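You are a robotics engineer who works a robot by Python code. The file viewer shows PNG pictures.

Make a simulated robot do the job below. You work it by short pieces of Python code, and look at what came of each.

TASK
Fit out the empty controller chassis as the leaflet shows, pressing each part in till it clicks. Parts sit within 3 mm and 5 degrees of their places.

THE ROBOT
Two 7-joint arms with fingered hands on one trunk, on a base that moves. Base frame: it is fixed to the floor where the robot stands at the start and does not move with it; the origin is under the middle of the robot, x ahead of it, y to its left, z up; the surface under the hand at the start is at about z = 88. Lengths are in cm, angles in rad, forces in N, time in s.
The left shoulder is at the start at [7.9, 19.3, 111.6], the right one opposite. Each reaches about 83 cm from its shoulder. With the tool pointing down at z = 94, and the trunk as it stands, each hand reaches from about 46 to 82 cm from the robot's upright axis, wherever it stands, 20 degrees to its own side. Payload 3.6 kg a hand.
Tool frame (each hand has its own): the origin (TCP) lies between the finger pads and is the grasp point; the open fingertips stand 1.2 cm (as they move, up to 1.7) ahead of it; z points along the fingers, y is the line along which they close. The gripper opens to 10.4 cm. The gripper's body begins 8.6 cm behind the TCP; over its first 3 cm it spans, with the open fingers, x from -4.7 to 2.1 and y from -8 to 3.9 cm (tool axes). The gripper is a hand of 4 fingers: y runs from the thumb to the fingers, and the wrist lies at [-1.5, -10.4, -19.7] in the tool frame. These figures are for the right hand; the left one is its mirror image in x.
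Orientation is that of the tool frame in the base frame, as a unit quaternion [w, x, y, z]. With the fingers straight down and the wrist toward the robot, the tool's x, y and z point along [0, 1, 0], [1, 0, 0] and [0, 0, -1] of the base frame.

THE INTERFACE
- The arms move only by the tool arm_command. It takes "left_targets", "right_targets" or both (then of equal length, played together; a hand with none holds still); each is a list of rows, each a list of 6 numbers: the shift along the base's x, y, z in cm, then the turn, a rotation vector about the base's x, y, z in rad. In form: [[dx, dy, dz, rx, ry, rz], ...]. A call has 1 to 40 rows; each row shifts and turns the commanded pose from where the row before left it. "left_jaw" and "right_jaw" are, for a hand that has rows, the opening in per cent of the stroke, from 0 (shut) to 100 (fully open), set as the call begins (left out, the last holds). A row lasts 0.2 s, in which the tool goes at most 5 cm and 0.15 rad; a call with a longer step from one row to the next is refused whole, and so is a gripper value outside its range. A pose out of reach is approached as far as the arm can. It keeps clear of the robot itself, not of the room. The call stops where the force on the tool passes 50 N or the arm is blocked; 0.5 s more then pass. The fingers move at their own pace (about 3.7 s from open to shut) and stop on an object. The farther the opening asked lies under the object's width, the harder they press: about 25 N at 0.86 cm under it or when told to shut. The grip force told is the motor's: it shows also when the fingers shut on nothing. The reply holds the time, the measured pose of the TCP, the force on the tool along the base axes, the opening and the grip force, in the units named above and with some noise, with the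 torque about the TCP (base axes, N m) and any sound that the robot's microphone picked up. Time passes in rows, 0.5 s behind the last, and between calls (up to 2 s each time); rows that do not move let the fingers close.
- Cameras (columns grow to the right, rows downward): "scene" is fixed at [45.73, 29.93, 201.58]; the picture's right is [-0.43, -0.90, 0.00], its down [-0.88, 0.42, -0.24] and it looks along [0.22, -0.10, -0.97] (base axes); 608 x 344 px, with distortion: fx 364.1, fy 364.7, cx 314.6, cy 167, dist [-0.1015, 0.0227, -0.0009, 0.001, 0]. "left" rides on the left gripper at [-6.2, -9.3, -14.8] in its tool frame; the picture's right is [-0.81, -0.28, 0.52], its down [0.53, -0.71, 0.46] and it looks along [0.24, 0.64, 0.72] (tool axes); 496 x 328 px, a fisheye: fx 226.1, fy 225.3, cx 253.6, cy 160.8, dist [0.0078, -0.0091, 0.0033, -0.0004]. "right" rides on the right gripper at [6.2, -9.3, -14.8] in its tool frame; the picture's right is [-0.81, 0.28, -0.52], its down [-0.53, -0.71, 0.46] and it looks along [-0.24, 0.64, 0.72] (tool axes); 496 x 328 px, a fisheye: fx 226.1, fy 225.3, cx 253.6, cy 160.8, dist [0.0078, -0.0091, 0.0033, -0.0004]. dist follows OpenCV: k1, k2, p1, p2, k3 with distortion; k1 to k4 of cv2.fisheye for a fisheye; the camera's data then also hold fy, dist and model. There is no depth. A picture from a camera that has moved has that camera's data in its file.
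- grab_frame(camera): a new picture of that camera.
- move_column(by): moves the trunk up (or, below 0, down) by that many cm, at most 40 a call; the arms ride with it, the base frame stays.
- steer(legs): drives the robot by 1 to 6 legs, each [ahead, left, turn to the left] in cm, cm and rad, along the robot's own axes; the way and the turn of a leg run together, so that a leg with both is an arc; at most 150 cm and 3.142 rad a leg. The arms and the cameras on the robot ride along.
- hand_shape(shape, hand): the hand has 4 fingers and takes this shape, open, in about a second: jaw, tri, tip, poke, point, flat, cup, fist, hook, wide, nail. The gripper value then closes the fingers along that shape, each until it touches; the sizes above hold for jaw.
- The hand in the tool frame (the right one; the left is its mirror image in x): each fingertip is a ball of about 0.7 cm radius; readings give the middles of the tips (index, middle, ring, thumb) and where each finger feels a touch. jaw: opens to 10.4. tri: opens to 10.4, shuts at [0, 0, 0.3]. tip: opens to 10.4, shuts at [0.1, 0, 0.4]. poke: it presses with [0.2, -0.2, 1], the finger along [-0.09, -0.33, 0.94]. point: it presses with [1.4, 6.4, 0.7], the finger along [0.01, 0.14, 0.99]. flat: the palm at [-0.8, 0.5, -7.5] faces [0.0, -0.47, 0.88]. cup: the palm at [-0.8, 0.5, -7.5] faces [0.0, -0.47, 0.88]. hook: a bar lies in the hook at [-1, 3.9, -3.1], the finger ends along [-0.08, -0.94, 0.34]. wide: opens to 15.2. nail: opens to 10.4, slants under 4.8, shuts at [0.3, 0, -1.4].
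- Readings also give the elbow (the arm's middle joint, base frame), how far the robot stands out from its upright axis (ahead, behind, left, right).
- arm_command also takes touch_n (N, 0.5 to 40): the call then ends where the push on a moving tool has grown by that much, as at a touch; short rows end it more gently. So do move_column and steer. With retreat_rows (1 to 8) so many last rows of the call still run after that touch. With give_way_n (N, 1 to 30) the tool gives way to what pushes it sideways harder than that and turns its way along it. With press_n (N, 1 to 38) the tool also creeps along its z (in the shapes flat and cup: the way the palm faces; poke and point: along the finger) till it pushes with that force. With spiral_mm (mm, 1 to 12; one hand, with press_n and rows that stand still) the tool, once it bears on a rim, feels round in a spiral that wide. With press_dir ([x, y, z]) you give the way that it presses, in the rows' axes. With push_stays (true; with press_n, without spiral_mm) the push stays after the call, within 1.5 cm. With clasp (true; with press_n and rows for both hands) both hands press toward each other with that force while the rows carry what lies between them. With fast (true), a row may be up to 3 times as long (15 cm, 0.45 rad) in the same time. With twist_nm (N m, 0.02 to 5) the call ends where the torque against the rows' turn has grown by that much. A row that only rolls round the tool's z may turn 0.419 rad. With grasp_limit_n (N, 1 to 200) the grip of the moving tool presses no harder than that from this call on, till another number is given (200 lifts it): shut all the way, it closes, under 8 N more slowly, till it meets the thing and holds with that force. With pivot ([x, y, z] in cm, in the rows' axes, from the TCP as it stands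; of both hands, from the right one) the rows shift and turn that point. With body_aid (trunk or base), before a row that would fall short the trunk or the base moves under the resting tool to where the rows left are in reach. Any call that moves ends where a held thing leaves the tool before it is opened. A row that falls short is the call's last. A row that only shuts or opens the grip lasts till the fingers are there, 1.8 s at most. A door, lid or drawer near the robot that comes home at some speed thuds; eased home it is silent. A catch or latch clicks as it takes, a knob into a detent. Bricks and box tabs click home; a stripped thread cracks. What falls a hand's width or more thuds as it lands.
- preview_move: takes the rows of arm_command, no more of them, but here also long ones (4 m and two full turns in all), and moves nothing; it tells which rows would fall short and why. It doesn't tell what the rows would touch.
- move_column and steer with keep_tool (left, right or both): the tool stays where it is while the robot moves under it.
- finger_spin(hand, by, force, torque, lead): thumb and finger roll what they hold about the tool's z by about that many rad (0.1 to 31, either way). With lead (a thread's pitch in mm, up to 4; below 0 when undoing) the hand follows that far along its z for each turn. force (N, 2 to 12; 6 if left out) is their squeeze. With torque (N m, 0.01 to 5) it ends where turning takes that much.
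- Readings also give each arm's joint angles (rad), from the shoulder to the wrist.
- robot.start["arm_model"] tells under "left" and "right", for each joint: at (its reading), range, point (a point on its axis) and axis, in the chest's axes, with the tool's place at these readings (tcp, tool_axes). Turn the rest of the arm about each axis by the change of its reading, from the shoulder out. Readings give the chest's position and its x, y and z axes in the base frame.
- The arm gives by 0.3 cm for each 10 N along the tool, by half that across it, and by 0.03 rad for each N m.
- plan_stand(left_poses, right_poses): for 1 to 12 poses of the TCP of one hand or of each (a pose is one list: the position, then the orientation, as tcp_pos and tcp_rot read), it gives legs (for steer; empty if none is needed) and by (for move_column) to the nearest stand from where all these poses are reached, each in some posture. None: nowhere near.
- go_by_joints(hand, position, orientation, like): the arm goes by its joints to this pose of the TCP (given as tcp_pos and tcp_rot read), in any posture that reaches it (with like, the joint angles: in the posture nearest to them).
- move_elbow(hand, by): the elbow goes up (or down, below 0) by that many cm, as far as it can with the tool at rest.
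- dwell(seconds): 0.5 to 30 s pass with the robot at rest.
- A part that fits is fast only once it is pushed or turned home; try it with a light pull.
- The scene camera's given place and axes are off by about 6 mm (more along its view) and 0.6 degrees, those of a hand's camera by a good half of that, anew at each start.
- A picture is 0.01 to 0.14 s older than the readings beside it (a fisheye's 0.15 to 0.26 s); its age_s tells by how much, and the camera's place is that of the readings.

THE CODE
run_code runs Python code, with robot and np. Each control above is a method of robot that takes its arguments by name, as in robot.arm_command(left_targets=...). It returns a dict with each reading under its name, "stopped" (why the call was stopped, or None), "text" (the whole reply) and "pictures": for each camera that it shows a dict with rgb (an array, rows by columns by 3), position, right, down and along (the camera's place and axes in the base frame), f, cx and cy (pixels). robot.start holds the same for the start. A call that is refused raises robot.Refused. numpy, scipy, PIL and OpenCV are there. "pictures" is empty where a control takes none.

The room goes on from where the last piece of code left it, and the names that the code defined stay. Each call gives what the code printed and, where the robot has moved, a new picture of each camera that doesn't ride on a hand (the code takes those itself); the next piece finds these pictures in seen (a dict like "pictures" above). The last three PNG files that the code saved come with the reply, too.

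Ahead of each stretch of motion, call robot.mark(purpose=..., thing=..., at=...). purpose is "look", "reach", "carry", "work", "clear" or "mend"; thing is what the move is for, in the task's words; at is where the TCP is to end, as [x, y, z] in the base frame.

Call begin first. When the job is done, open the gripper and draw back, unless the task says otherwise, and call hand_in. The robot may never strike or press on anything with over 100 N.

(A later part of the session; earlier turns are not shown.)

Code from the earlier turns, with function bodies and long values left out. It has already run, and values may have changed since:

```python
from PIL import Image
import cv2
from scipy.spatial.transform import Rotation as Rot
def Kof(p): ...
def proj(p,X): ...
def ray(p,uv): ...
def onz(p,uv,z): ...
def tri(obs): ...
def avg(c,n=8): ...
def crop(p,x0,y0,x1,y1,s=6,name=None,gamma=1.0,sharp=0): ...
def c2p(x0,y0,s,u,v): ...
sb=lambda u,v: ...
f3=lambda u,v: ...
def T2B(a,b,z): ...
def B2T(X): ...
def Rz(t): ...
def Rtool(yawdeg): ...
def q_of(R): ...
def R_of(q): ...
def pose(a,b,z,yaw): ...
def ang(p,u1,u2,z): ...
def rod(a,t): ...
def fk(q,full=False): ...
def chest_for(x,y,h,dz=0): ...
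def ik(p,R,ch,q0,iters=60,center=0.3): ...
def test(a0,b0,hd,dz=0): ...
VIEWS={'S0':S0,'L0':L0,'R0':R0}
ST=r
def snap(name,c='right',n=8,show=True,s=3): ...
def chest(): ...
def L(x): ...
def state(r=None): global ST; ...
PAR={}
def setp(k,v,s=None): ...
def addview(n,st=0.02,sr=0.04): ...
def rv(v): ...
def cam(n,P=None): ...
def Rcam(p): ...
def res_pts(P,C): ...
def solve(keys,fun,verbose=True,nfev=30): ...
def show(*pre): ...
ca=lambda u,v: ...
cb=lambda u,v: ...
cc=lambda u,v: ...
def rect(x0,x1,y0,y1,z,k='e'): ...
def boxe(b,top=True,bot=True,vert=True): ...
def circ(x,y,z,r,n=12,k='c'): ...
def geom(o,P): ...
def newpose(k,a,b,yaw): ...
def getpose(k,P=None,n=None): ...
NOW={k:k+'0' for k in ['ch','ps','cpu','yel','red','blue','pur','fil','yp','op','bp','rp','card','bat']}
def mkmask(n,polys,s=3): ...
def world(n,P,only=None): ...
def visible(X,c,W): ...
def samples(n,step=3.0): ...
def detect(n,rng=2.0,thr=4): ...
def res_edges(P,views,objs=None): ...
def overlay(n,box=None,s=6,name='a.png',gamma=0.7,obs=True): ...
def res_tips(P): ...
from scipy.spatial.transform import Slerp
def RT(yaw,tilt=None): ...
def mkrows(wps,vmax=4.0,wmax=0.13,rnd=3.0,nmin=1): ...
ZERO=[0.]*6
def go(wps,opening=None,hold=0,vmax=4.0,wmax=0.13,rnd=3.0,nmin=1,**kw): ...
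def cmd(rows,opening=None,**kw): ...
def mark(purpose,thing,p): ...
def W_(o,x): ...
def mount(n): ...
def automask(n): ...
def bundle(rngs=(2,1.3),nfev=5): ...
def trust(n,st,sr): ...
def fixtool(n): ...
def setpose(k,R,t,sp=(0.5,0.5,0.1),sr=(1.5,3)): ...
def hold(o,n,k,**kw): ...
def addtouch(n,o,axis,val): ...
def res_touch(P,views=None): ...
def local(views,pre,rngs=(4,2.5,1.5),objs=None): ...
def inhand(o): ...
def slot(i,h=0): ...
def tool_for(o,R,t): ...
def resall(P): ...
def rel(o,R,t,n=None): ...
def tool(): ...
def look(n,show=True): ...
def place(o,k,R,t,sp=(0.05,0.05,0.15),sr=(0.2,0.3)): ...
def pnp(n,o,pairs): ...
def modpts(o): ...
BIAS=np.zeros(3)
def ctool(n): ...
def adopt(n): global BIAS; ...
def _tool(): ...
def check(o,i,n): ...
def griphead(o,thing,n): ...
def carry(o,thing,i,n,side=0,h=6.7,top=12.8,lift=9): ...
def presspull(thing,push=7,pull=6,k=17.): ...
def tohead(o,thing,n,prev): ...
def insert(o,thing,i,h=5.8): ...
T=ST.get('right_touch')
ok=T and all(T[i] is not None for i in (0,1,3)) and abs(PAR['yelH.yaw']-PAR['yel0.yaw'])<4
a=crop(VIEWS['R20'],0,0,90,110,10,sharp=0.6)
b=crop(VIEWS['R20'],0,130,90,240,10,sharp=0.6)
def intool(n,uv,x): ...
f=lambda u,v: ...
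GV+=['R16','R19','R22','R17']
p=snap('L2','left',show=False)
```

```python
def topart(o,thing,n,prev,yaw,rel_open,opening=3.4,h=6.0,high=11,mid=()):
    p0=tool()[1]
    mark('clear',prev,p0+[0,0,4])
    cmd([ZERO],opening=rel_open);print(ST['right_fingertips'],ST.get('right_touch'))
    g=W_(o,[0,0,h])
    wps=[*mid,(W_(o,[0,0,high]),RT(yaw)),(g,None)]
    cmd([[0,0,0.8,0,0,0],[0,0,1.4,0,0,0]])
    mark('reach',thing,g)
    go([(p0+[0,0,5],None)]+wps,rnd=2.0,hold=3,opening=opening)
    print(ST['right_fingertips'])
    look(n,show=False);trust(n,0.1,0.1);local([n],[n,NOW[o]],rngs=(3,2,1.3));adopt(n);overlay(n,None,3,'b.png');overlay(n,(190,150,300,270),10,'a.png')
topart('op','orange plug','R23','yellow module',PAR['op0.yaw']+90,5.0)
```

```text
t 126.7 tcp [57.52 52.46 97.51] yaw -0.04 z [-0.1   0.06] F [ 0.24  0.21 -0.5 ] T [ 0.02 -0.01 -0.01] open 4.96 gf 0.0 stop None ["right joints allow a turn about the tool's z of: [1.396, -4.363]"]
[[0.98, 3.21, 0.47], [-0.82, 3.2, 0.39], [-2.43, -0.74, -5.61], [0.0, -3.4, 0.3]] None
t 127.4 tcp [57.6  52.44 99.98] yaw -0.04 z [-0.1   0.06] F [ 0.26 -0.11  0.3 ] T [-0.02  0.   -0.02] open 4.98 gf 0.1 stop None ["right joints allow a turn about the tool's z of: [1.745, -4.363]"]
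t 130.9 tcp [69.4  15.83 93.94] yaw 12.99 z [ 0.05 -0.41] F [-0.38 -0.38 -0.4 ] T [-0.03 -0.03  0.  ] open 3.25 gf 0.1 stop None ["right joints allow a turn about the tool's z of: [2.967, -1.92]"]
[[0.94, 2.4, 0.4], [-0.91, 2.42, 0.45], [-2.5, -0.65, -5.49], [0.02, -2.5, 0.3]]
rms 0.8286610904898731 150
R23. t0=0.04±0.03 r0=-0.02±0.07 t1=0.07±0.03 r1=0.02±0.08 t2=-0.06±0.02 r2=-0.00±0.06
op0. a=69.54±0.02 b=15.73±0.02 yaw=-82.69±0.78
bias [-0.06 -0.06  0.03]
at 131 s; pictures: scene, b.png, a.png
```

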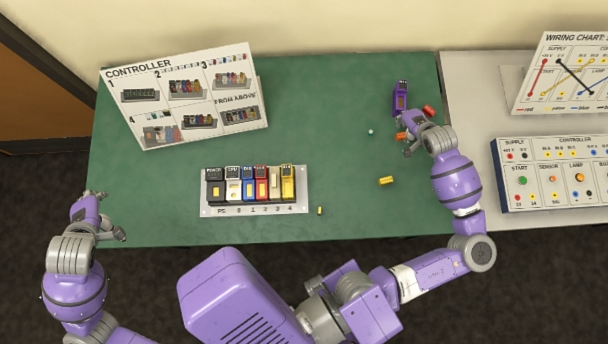

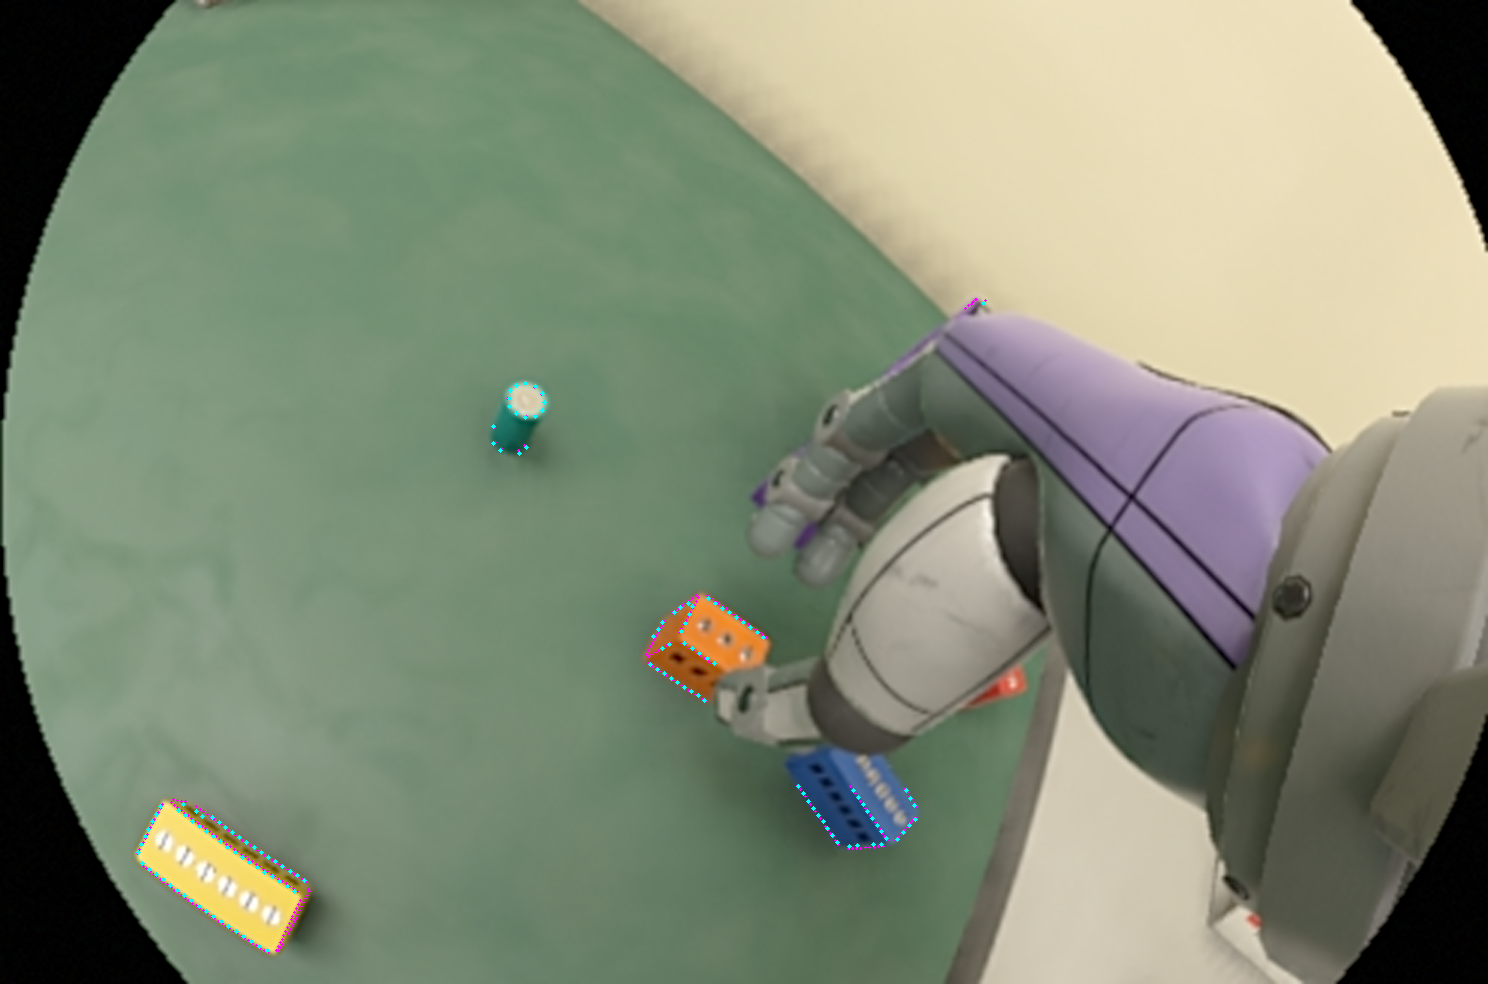

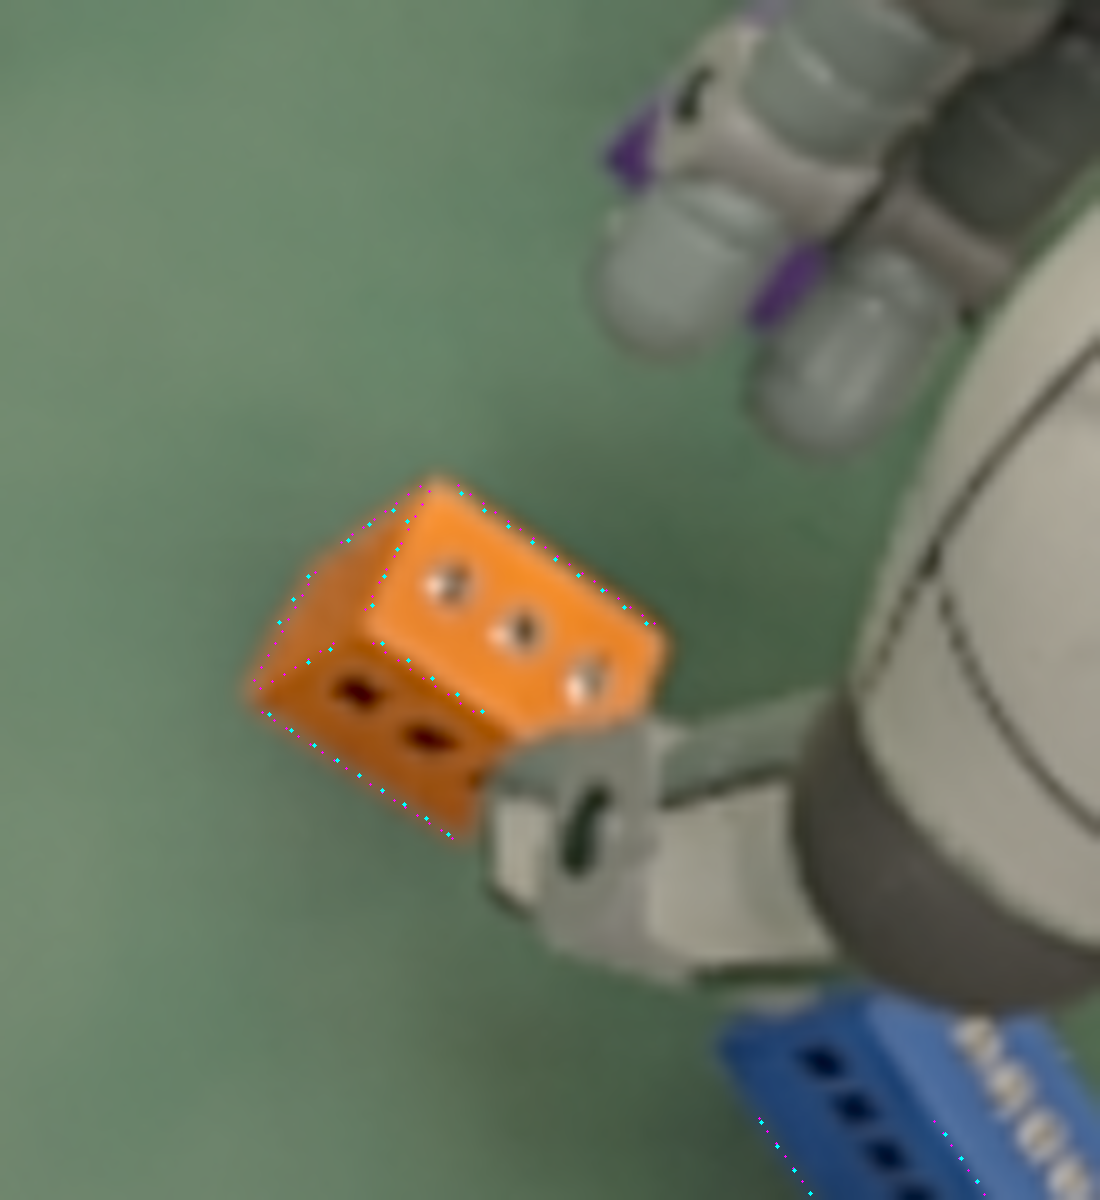

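```python
GV+=['R23','R11'];bundle((1.3,));show('D.o','D.p','D.bt','op0.','bp0.','yp0.','bat0.');adopt('R23')
def grippart(o,thing,n,yaw,z,f=15,dx=0):
    g=W_(o,[dx,0,z]);mark('reach',thing,g)
    go([(g,RT(yaw))],vmax=2.0)
    cmd([ZERO]*3,opening=0,grasp_limit_n=f)
    print(ST['right_fingertips'],ST.get('right_touch'),ST.get('right_mean force'))
    look(n,show=False);hold(o,n,o+'H',sp=(0.3,0.3,0.04),sr=(2,5));trust(n,0.08,0.1)
    local([n],[o+'H',n],rngs=(4,2,1.3));adopt(n);print(inhand(o));overlay(n,(200,150,300,260),11)
grippart('op','orange plug','R24',PAR['op0.yaw']+90,2.2)
```

```text
rms 0.5519523920751649 10092
D.o L=2.75±0.07 W=1.78±0.02 H=2.65±0.04
D.p L=3.93±0.02 W=1.75±0.01 H=2.65±0.02 lx0=-8.47±0.01 lx1=6.95±0.02 lY=16.96±0.01 lH=0.49±0.02
D.bt r=0.63±0.01 H=2.30±0.02
op0. a=69.51±0.04 b=15.77±0.05 yaw=-81.62±0.72
bp0. a=68.94±0.04 b=8.72±0.05 yaw=70.83±0.82
yp0. a=55.04±0.03 b=22.03±0.03 yaw=-78.29±0.25
bat0. a=71.25±0.03 b=25.48±0.03 yaw=0.04±10.00
bias [-0.07 -0.05  0.06]
t 132.2 tcp [69.87 15.79 90.08] yaw 8.26 z [0.21 0.14] F [ 0.17 -0.15 -0.4 ] T [ 0.01 -0.03  0.04] open 3.25 gf 0.0 stop None ["right joints allow a turn about the tool's z of: [3.142, -1.92]"]
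t 133.9 tcp [69.86 15.78 90.09] yaw 8.26 z [0.21 0.14] F [ 1.13 -0.61 -0.4 ] T [-0.02 -0.01  0.01] open 1.37 gf 15.1 stop None ["right joints allow a turn about the tool's z of: [3.142, -1.92]"]
[[0.72, 1.46, 0.46], [-0.83, 1.43, 0.46], [-2.48, -0.69, -6.08], [0.06, -1.47, 0.27]] [[0.78, 0.91, 0.4], [-0.94, 0.89, 0.47], None, [0.08, -0.91, 0.25]] [0.16, 0.02, 0.12]
rms 0.8526670432088753 170
opH. a=69.69±0.04 b=15.79±0.02 z=0.00±0.04 yaw=-81.83±1.15 rx=0.96±0.85 ry=1.76±0.69
R24. t0=-0.15±0.02 r0=0.04±0.07 t1=-0.03±0.03 r1=-0.10±0.06 t2=-0.11±0.01 r2=-0.12±0.04
bias [-0.12  0.13  0.03]
(array([[-1.  , -0.  , -0.02],
       [-0.  ,  1.  ,  0.03],
       [ 0.02,  0.03, -1.  ]]), array([-0.03,  0.02,  2.19]))
at 134 s; pictures: scene, a.png
```

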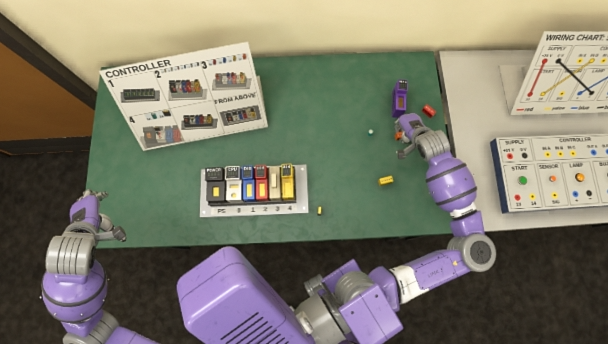

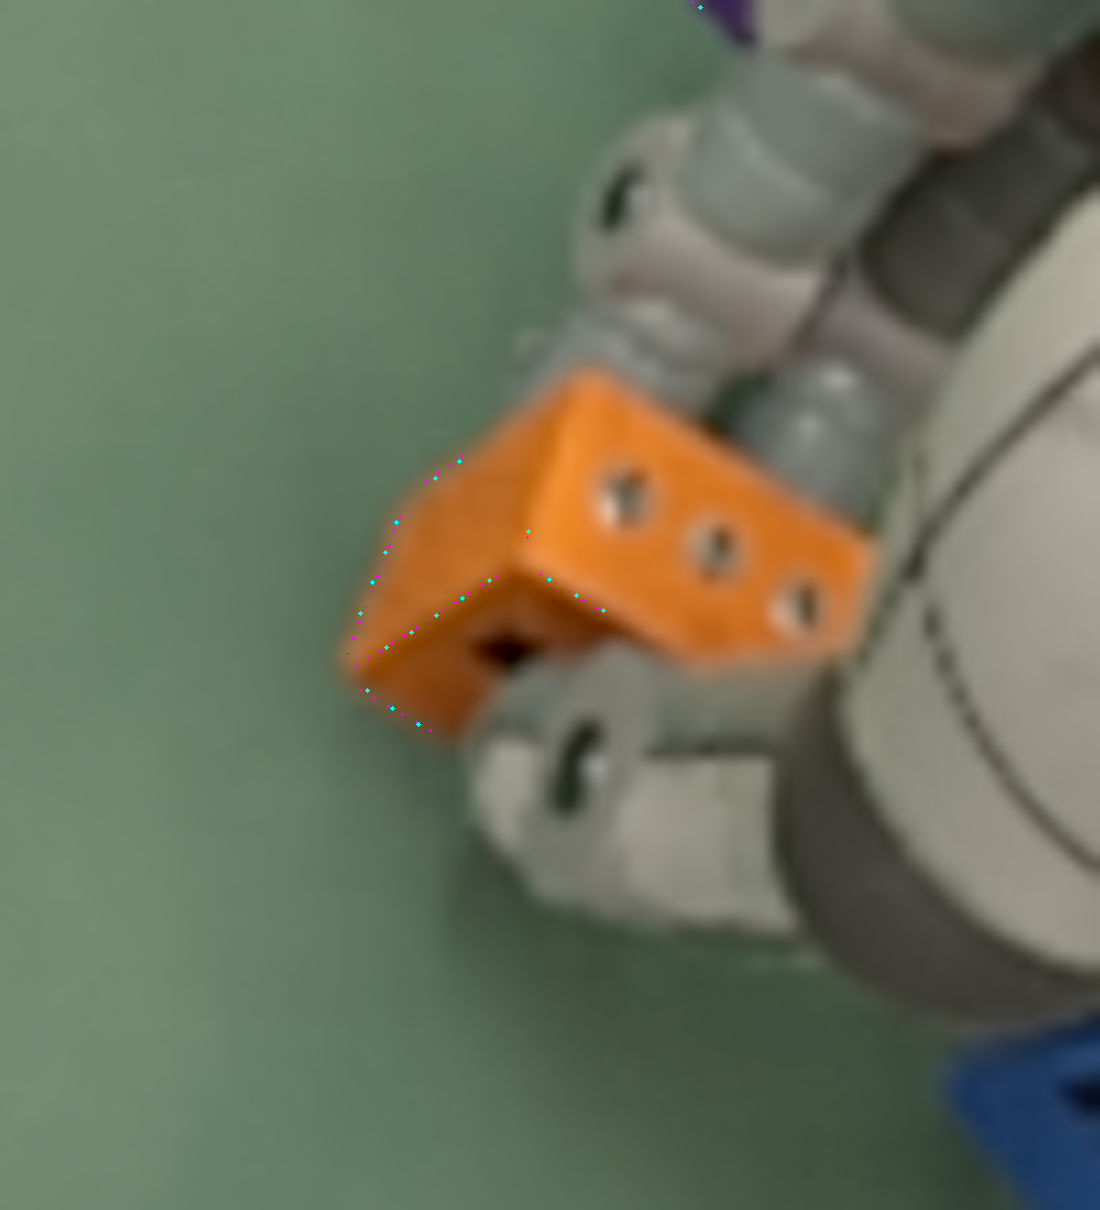

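```python
_samples=samples
def samples(n,step=3.0):
    v=VIEWS[n]
    if 'mask2' not in v: return _samples(n,step)
    m=v['mask'];v['mask']=v['mask2']
    try: S,uv,tg,sc=_samples(n,step)
    finally: v['mask']=m
    k=[i for i in range(len(S)) if S[i][0]==v['front'] or m[int(round(uv[i,1])),int(round(uv[i,0]))]==0]
    return [S[i] for i in k],uv[k],tg[k],sc[k]
THUMB=np.array([(465,740),(520,675),(630,640),(690,668),(835,655),(870,590),(920,420),(1100,190),(1500,190),(1500,1000),(800,940),(550,900),(470,800)])/11+[200,150]
def tight(n,o,poly=None):
    v=VIEWS[n];m=np.zeros_like(v['mask']);cv2.fillPoly(m,[np.round((THUMB if poly is None else poly)-0.5).astype(np.int32)],1);v['mask2']=cv2.dilate(m,np.ones((5,5),np.uint8));v['front']=o
tight('R24','op');addtouch('R24','op',1,lambda P:0)
local(['R24','R23'],['opH','R24','op0','D.oL','D.oW','D.oH'],rngs=(2,1.3));adopt('R24');print(inhand('op'),res_touch(PAR))
SOCK=dict(op=('ps','D.sxps',0),bp=('blue','D.sx',0),rp=('red','D.sx',0),yp=('yel','D.sx',0),card=('cpu','D.cx',-90),bat=('cpu','D.bx',0))
def sock(o,h):
    m,k,yw=SOCK[o];return Rz(np.radians(PAR[NOW[m]+'.yaw']+yw)),W_(m,[PAR[k],0,PAR['D.H']])+[0,0,h]
def checkp(o,n,touch=True):
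    print(ST['right_fingertips'],ST.get('right_touch'),ST.get('right_mean force'))
    look(n,show=False);hold(o,n,o+'H'+n,sp=(0.2,0.2,0.08),sr=(1.5,3));tight(n,o)
    if touch: addtouch(n,o,1,lambda P:0)
    trust(n,0.1,0.12);local([n],[o+'H'+n,n],rngs=(3,2,1.3));adopt(n);rel(o,*sock(o,0));print(inhand(o),res_touch(PAR,[n]))
    overlay(n,(180,140,300,270),10,'a.png')
def carryp(o,thing,n,h=1.0):
    p0=tool()[1];pT,Rg=tool_for(o,*sock(o,h));pU=pT+[0,0,4.6-h];p1=p0+[0,0,7]
    pm=p1*0.6+pU*0.4;pm[2]=pU[2]+0.5
    Rm=Slerp([0,1],Rot.from_matrix([tool()[0],Rg]))(0.45).as_matrix()
    wps=[(p1,None),(pm,Rm),(pU,Rg),(pT,Rg)]
    tx=robot.preview_move(right_targets=mkrows(wps,rnd=1.5))['text'];assert tx.startswith('every row is in reach'),tx
    mark('carry',thing,pT)
    go(wps,hold=3,rnd=1.5)
    checkp(o,n)
carryp('op','orange plug','R25')
```

```text
rms 0.7083282162758445 338
opH. a=69.64±0.04 b=15.84±0.19 z=0.01±0.03 yaw=-81.83±0.67 rx=0.49±0.48 ry=0.88±0.84
R24. t0=-0.13±0.02 r0=0.09±0.07 t1=-0.03±0.03 r1=-0.03±0.06 t2=-0.08±0.01 r2=-0.09±0.04
op0. a=69.47±0.04 b=15.83±0.19 yaw=-81.20±0.78
D.oL =2.65±0.38
D.oW =1.73±0.02
D.oH =2.72±0.04
bias [-0.11  0.12  0.  ]
(array([[-1.  , -0.  , -0.01],
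       [-0.  ,  1.  ,  0.02],
       [ 0.01,  0.02, -1.  ]]), array([ 0.03, -0.02,  2.16])) [ 0.   -1.65 -0.18 -0.5 ]
t 138.8 tcp [52.74 73.57 99.04] yaw 90.21 z [0.31 0.76] F [-0.22  0.78 -1.3 ] T [ 0.02  0.02 -0.04] open 1.24 gf 15.2 stop None ["right joints allow a turn about the tool's z of: [3.316, -2.443]"]
[[0.72, 1.46, 0.46], [-0.83, 1.43, 0.46], [-2.49, -0.4, -6.47], [0.06, -1.37, 0.36]] [[0.84, 0.92, 0.42], [-0.87, 0.85, 0.38], None, [0.0, -0.91, 0.32]] [0.43, 0.15, -0.08]
rms 0.5533826504604843 424
opHR25. a=52.72±0.02 b=73.55±0.04 z=8.96±0.05 yaw=0.37±0.61 rx=0.20±0.68 ry=-0.42±0.49
R25. t0=-0.04±0.02 r0=0.08±0.06 t1=0.03±0.02 r1=-0.07±0.05 t2=-0.08±0.01 r2=-0.00±0.04
bias [-0.01 -0.1   0.03]
offset [ 0.14 -0.05  0.86] rot [ 0.2  -0.42  0.1 ]
(array([[-1.  ,  0.01,  0.  ],
       [ 0.01,  1.  ,  0.01],
       [-0.  ,  0.01, -1.  ]]), array([-0.05,  0.04,  2.27])) [ 0.   -1.86]
at 139 s; pictures: scene, a.png
```

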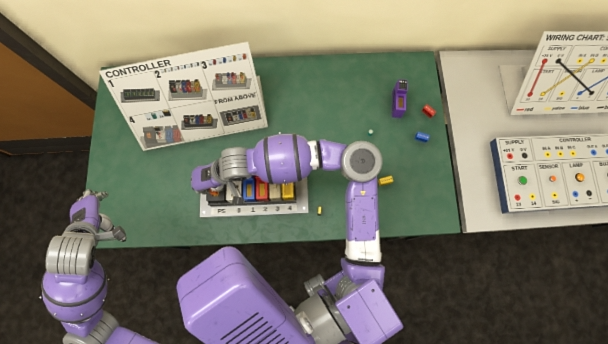

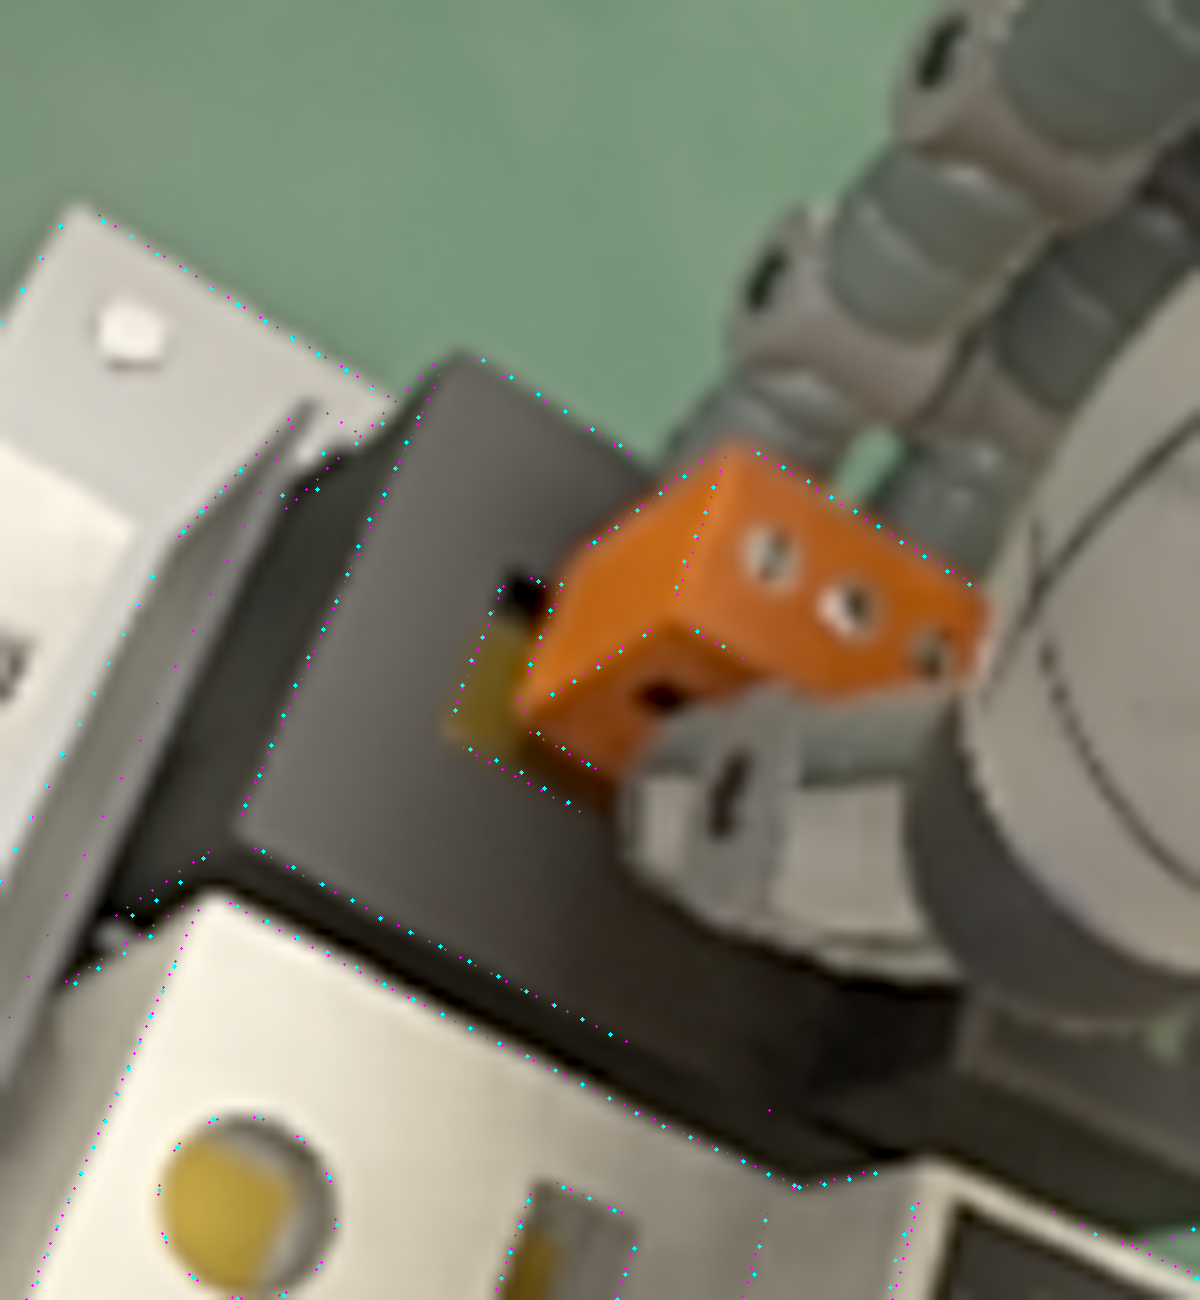

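```python
def insertp(o,thing,f=7,depth=-1.4):
    p1,Rg=tool_for(o,*sock(o,0.5));p2,_=tool_for(o,*sock(o,depth))
    mark('carry',thing,p2)
    go([(p1,Rg),(p2,Rg)],vmax=0.25,wmax=0.02,rnd=0.1,touch_n=f)
    rel(o,*sock(o,0));print(ST['right_fingertips'],ST.get('right_touch'))
    return 'snap' in ST['text'] or 'click' in ST['text']
ok=insertp('op','orange plug')
look('R26',show=False);tight('R26','op');overlay('R26',(180,140,300,270),10,'a.png')
```

```text
t 141.7 tcp [52.52 73.74 97.53] yaw 90.21 z [0.29 0.88] F [0.57 0.46 1.4 ] T [-0.02 -0.01  0.  ] open 1.23 gf 15.2 stop stopped in row 12 (right hand): the force on the tool changed by as much as was asked; the commanded pose now lies on the row's line, as far along as the tool got ["right joints allow a turn about the tool's z of: [3.316, -2.618]", 'heard: snap', "stopped in row 12 (right hand): the force on the tool changed by as much as was asked; the commanded pose now lies on the row's line, as far along as the tool got"]
offset [-0.01  0.11 -0.66] rot [ 0.17 -0.42  0.26]
[[0.72, 1.46, 0.46], [-0.83, 1.43, 0.46], [-2.49, -0.4, -6.47], [0.06, -1.37, 0.36]] [[0.83, 0.95, 0.33], [-0.85, 0.85, 0.39], None, [-0.04, -0.88, 0.28]]
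at 142 s; pictures: scene, a.png
```

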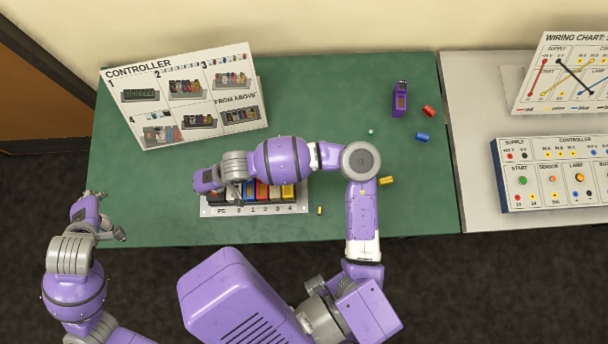

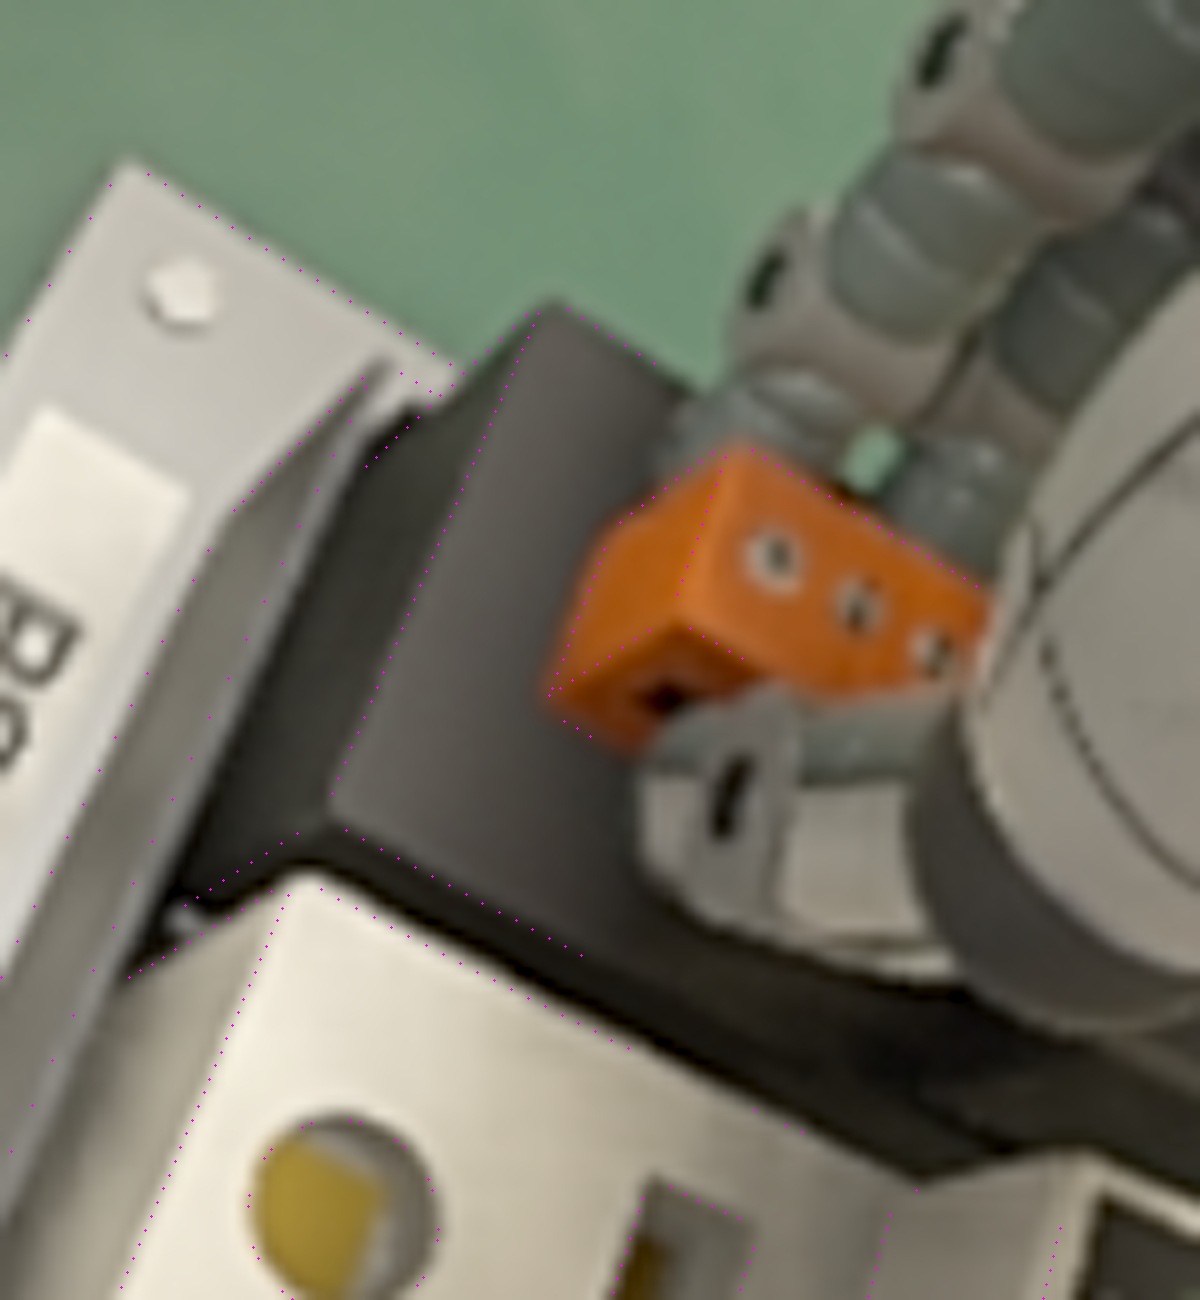

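```python
z0=tool()[1][2];presspull('orange plug',push=6,pull=3.5);rel('op',*sock('op',0))
assert ST['right_mean force'][2]<-1.2 and tool()[1][2]-z0<0.25
place('op','op1',*sock('op',-0.66),sr=(0.3,1))
setp('bp0.yaw',PAR['bp0.yaw']-180,10);setp('rp0.yaw',PAR['rp0.yaw']-180,10)
topart('bp','blue plug','R27','orange plug',PAR['bp0.yaw']+90,2.6,high=12)
```

```text
t 143.6 tcp [52.52 73.62 97.62] yaw 90.21 z [0.18 0.85] F [-0.94 -0.61 -5.  ] T [-0.01  0.01  0.  ] open 1.17 gf 15.2 stop None ["right joints allow a turn about the tool's z of: [3.316, -2.443]"]
mean [-0.73, 0.71, -5.6] [[0.83, 0.89, 0.43], [-0.77, 0.87, 0.41], None, [0.06, -0.83, 0.22]]
offset [-0.01 -0.01 -0.57] rot [ 0.15 -0.31  0.26]
t 145.9 tcp [52.53 73.62 97.58] yaw 90.19 z [0.2  0.74] F [ 0.14  0.71 -1.1 ] T [-0.01  0.03  0.01] open 2.47 gf 0.0 stop None ["right joints allow a turn about the tool's z of: [3.316, -2.618]"]
[[0.89, 1.99, 0.47], [-0.92, 1.99, 0.39], [-2.51, -0.68, -5.67], [-0.03, -2.07, 0.28]] None
t 146.7 tcp [52.45 73.72 99.98] yaw 90.19 z [0.2  0.74] F [ 0.65 -0.27  0.3 ] T [-0.01 -0.    0.  ] open 2.46 gf 0.1 stop None ["right joints allow a turn about the tool's z of: [3.316, -1.92]"]
t 151.7 tcp [68.82  8.65 93.92] yaw -18.89 z [0.15 0.33] F [-0.46 -0.19 -0.3 ] T [ 0.02 -0.02  0.03] open 3.18 gf 0.1 stop None ["right joints allow a turn about the tool's z of: [2.443, -1.745]"]
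[[0.86, 2.42, 0.32], [-0.79, 2.35, 0.38], [-2.52, -0.62, -5.46], [-0.06, -2.43, 0.35]]
rms 0.7490211554906799 221
R27. t0=-0.06±0.03 r0=0.09±0.07 t1=0.03±0.03 r1=0.03±0.08 t2=-0.10±0.02 r2=-0.03±0.06
bp0. a=68.96±0.02 b=8.72±0.02 yaw=-109.27±0.63
bias [-0.11  0.09  0.01]
at 152 s; pictures: scene, b.png, a.png
```

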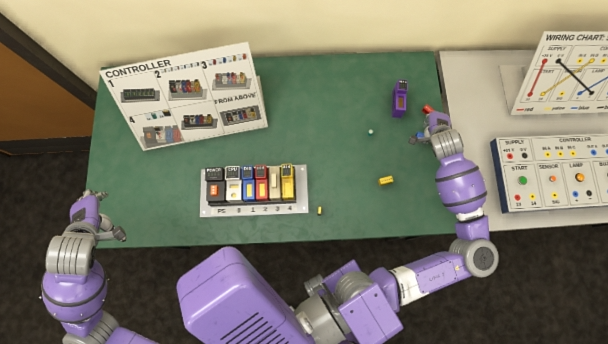

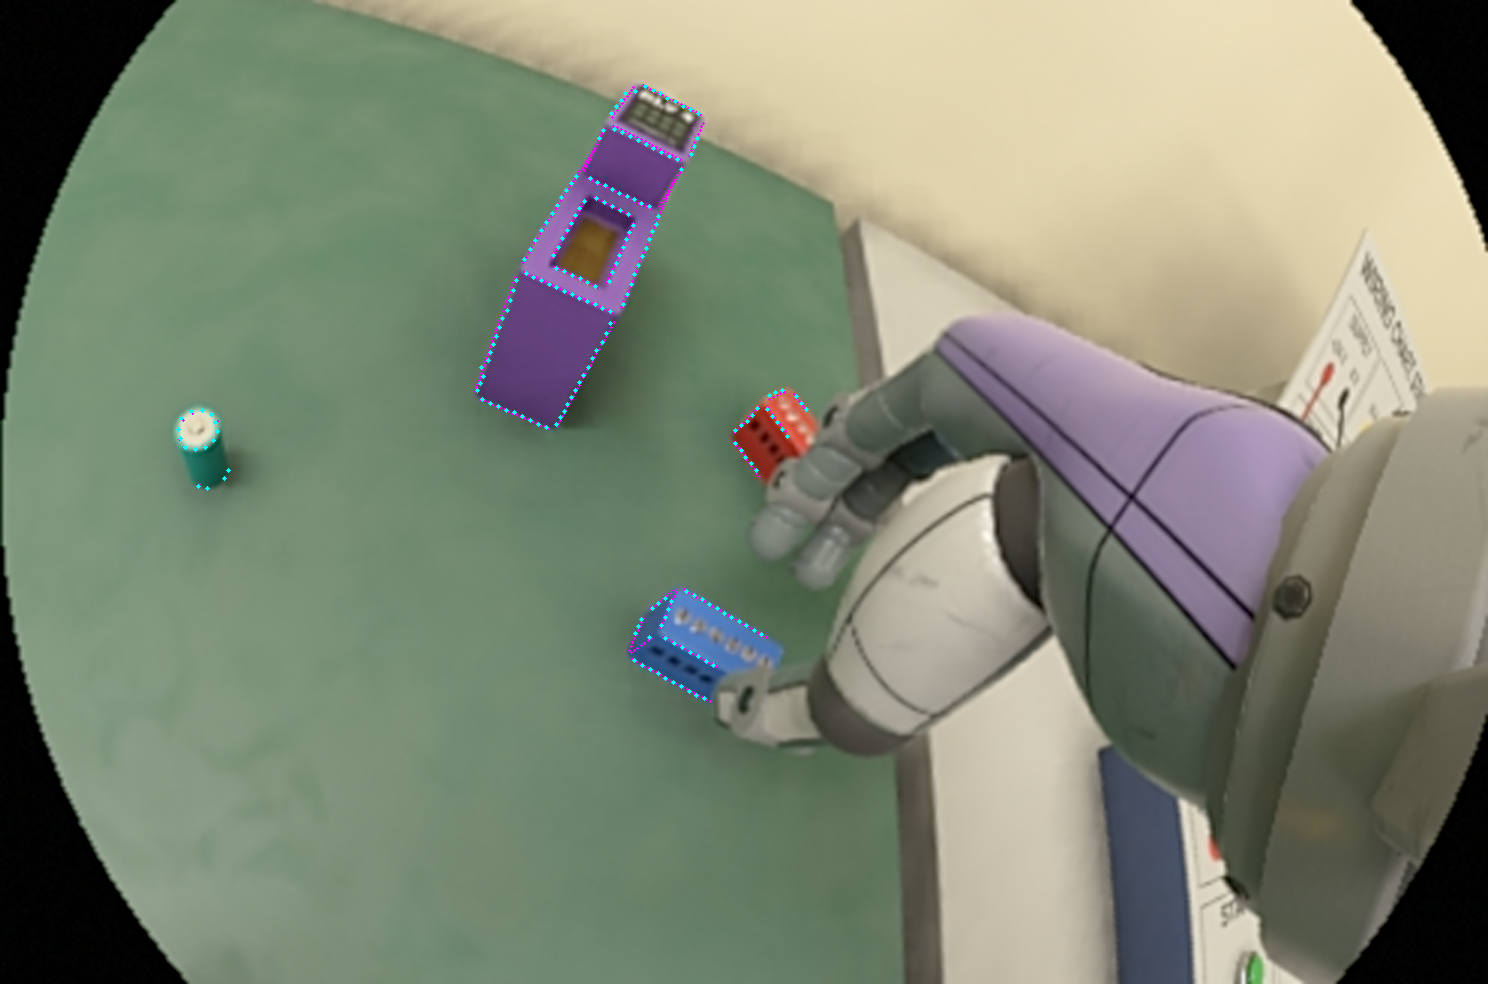

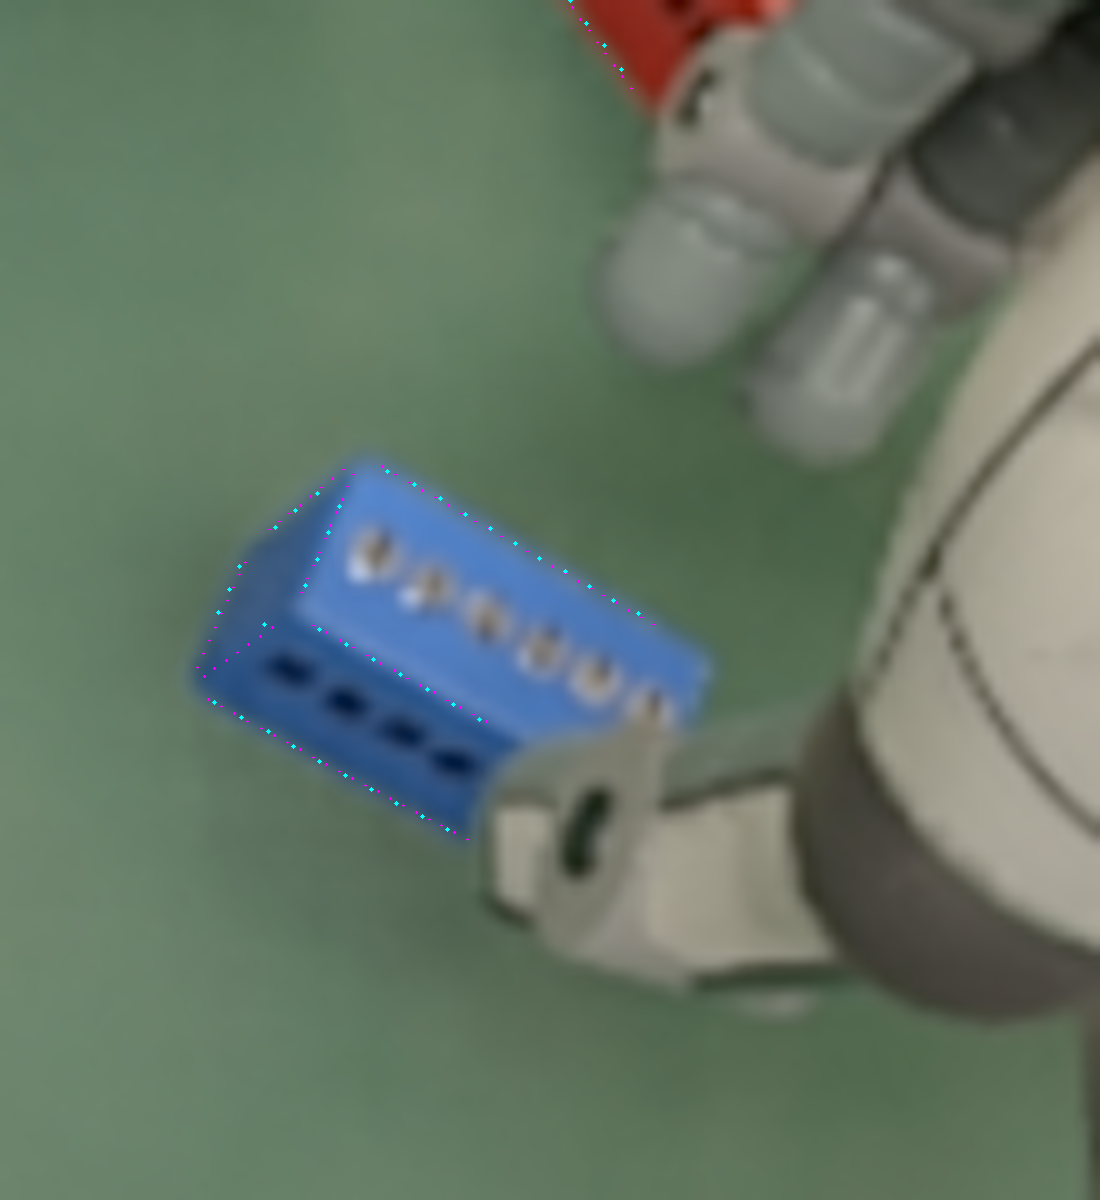

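```python
def grippart(o,thing,n,yaw,z,f=15,dx=0):
    g=W_(o,[dx,0,z]);mark('reach',thing,g)
    go([(g,RT(yaw))],vmax=2.0)
    cmd([ZERO]*3,opening=0,grasp_limit_n=f)
    print(ST['right_fingertips'],ST.get('right_touch'),ST.get('right_mean force'))
    look(n,show=False);hold(o,n,o+'H',sp=(0.3,0.3,0.04),sr=(1,5));trust(n,0.08,0.1);tight(n,o)
    T=ST.get('right_touch');ok=bool(T) and all(T[i] is not None for i in (0,1,3))
    if ok: addtouch(n,o,1,lambda P:0)
    local([n],[o+'H',n],rngs=(4,2,1.3));adopt(n);print(inhand(o));overlay(n,(200,150,300,260),11,'b.png')
    return ok and abs(PAR[o+'H.yaw']-PAR[o+'0.yaw'])<6
if grippart('bp','blue plug','R28',PAR['bp0.yaw']+90,2.2): carryp('bp','blue plug','R29')
```

```text
t 153.1 tcp [68.88  8.72 90.14] yaw -19.55 z [ 0.09 -0.24] F [-0.27  0.65  0.6 ] T [0.02 0.02 0.01] open 3.18 gf 0.1 stop None ["right joints allow a turn about the tool's z of: [2.443, -1.745]"]
t 154.8 tcp [68.88  8.73 90.14] yaw -19.55 z [ 0.09 -0.24] F [-0.29  0.42  0.2 ] T [-0.03 -0.01  0.01] open 1.23 gf 14.5 stop None ["right joints allow a turn about the tool's z of: [2.443, -1.745]"]
[[0.82, 1.4, 0.38], [-0.77, 1.44, 0.43], [-2.45, -0.76, -6.11], [0.08, -1.4, 0.37]] [[0.84, 0.83, 0.39], [-0.77, 0.92, 0.4], None, [0.01, -0.83, 0.27]] [0.08, 0.06, -0.09]
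rms 0.7215610931869035 241
bpH. a=68.90±0.03 b=8.73±0.03 z=0.01±0.03 yaw=-111.09±0.60 rx=0.64±0.47 ry=1.28±0.51
R28. t0=-0.01±0.03 r0=0.08±0.06 t1=-0.03±0.02 r1=-0.01±0.07 t2=-0.08±0.02 r2=-0.07±0.05
bias [-0.04  0.05  0.06]
(array([[-1.  , -0.03, -0.01],
       [-0.03,  1.  ,  0.03],
       [ 0.01,  0.03, -1.  ]]), array([-0.06,  0.03,  2.26]))
t 159.7 tcp [52.78 63.46 99.3 ] yaw 92.19 z [0.45 1.16] F [-0.61 -0.36 -0.7 ] T [0.02 0.01 0.03] open 1.24 gf 15.1 stop None ["right joints allow a turn about the tool's z of: [3.316, -2.967]"]
[[0.82, 1.4, 0.38], [-0.77, 1.44, 0.43], [-2.55, -0.42, -6.56], [0.08, -1.4, 0.37]] [[0.77, 0.85, 0.38], [-0.85, 0.84, 0.43], None, [-0.04, -0.94, 0.31]] [-0.22, 0.17, -0.24]
rms 0.76383503397249 587
bpHR29. a=52.80±0.02 b=63.50±0.04 z=9.34±0.06 yaw=0.84±0.57 rx=-1.29±0.54 ry=0.20±0.49
R29. t0=0.07±0.02 r0=0.11±0.05 t1=-0.11±0.02 r1=0.21±0.04 t2=-0.03±0.01 r2=0.08±0.04
bias [-0.05  0.03  0.06]
offset [ 0.22 -0.17  1.09] rot [-1.29  0.21  0.46]
(array([[-1.  , -0.02, -0.01],
       [-0.02,  1.  ,  0.04],
       [ 0.01,  0.04, -1.  ]]), array([-0.01, -0.04,  2.18])) [ 0.   -1.88]
at 160 s; pictures: scene, b.png, a.png
```

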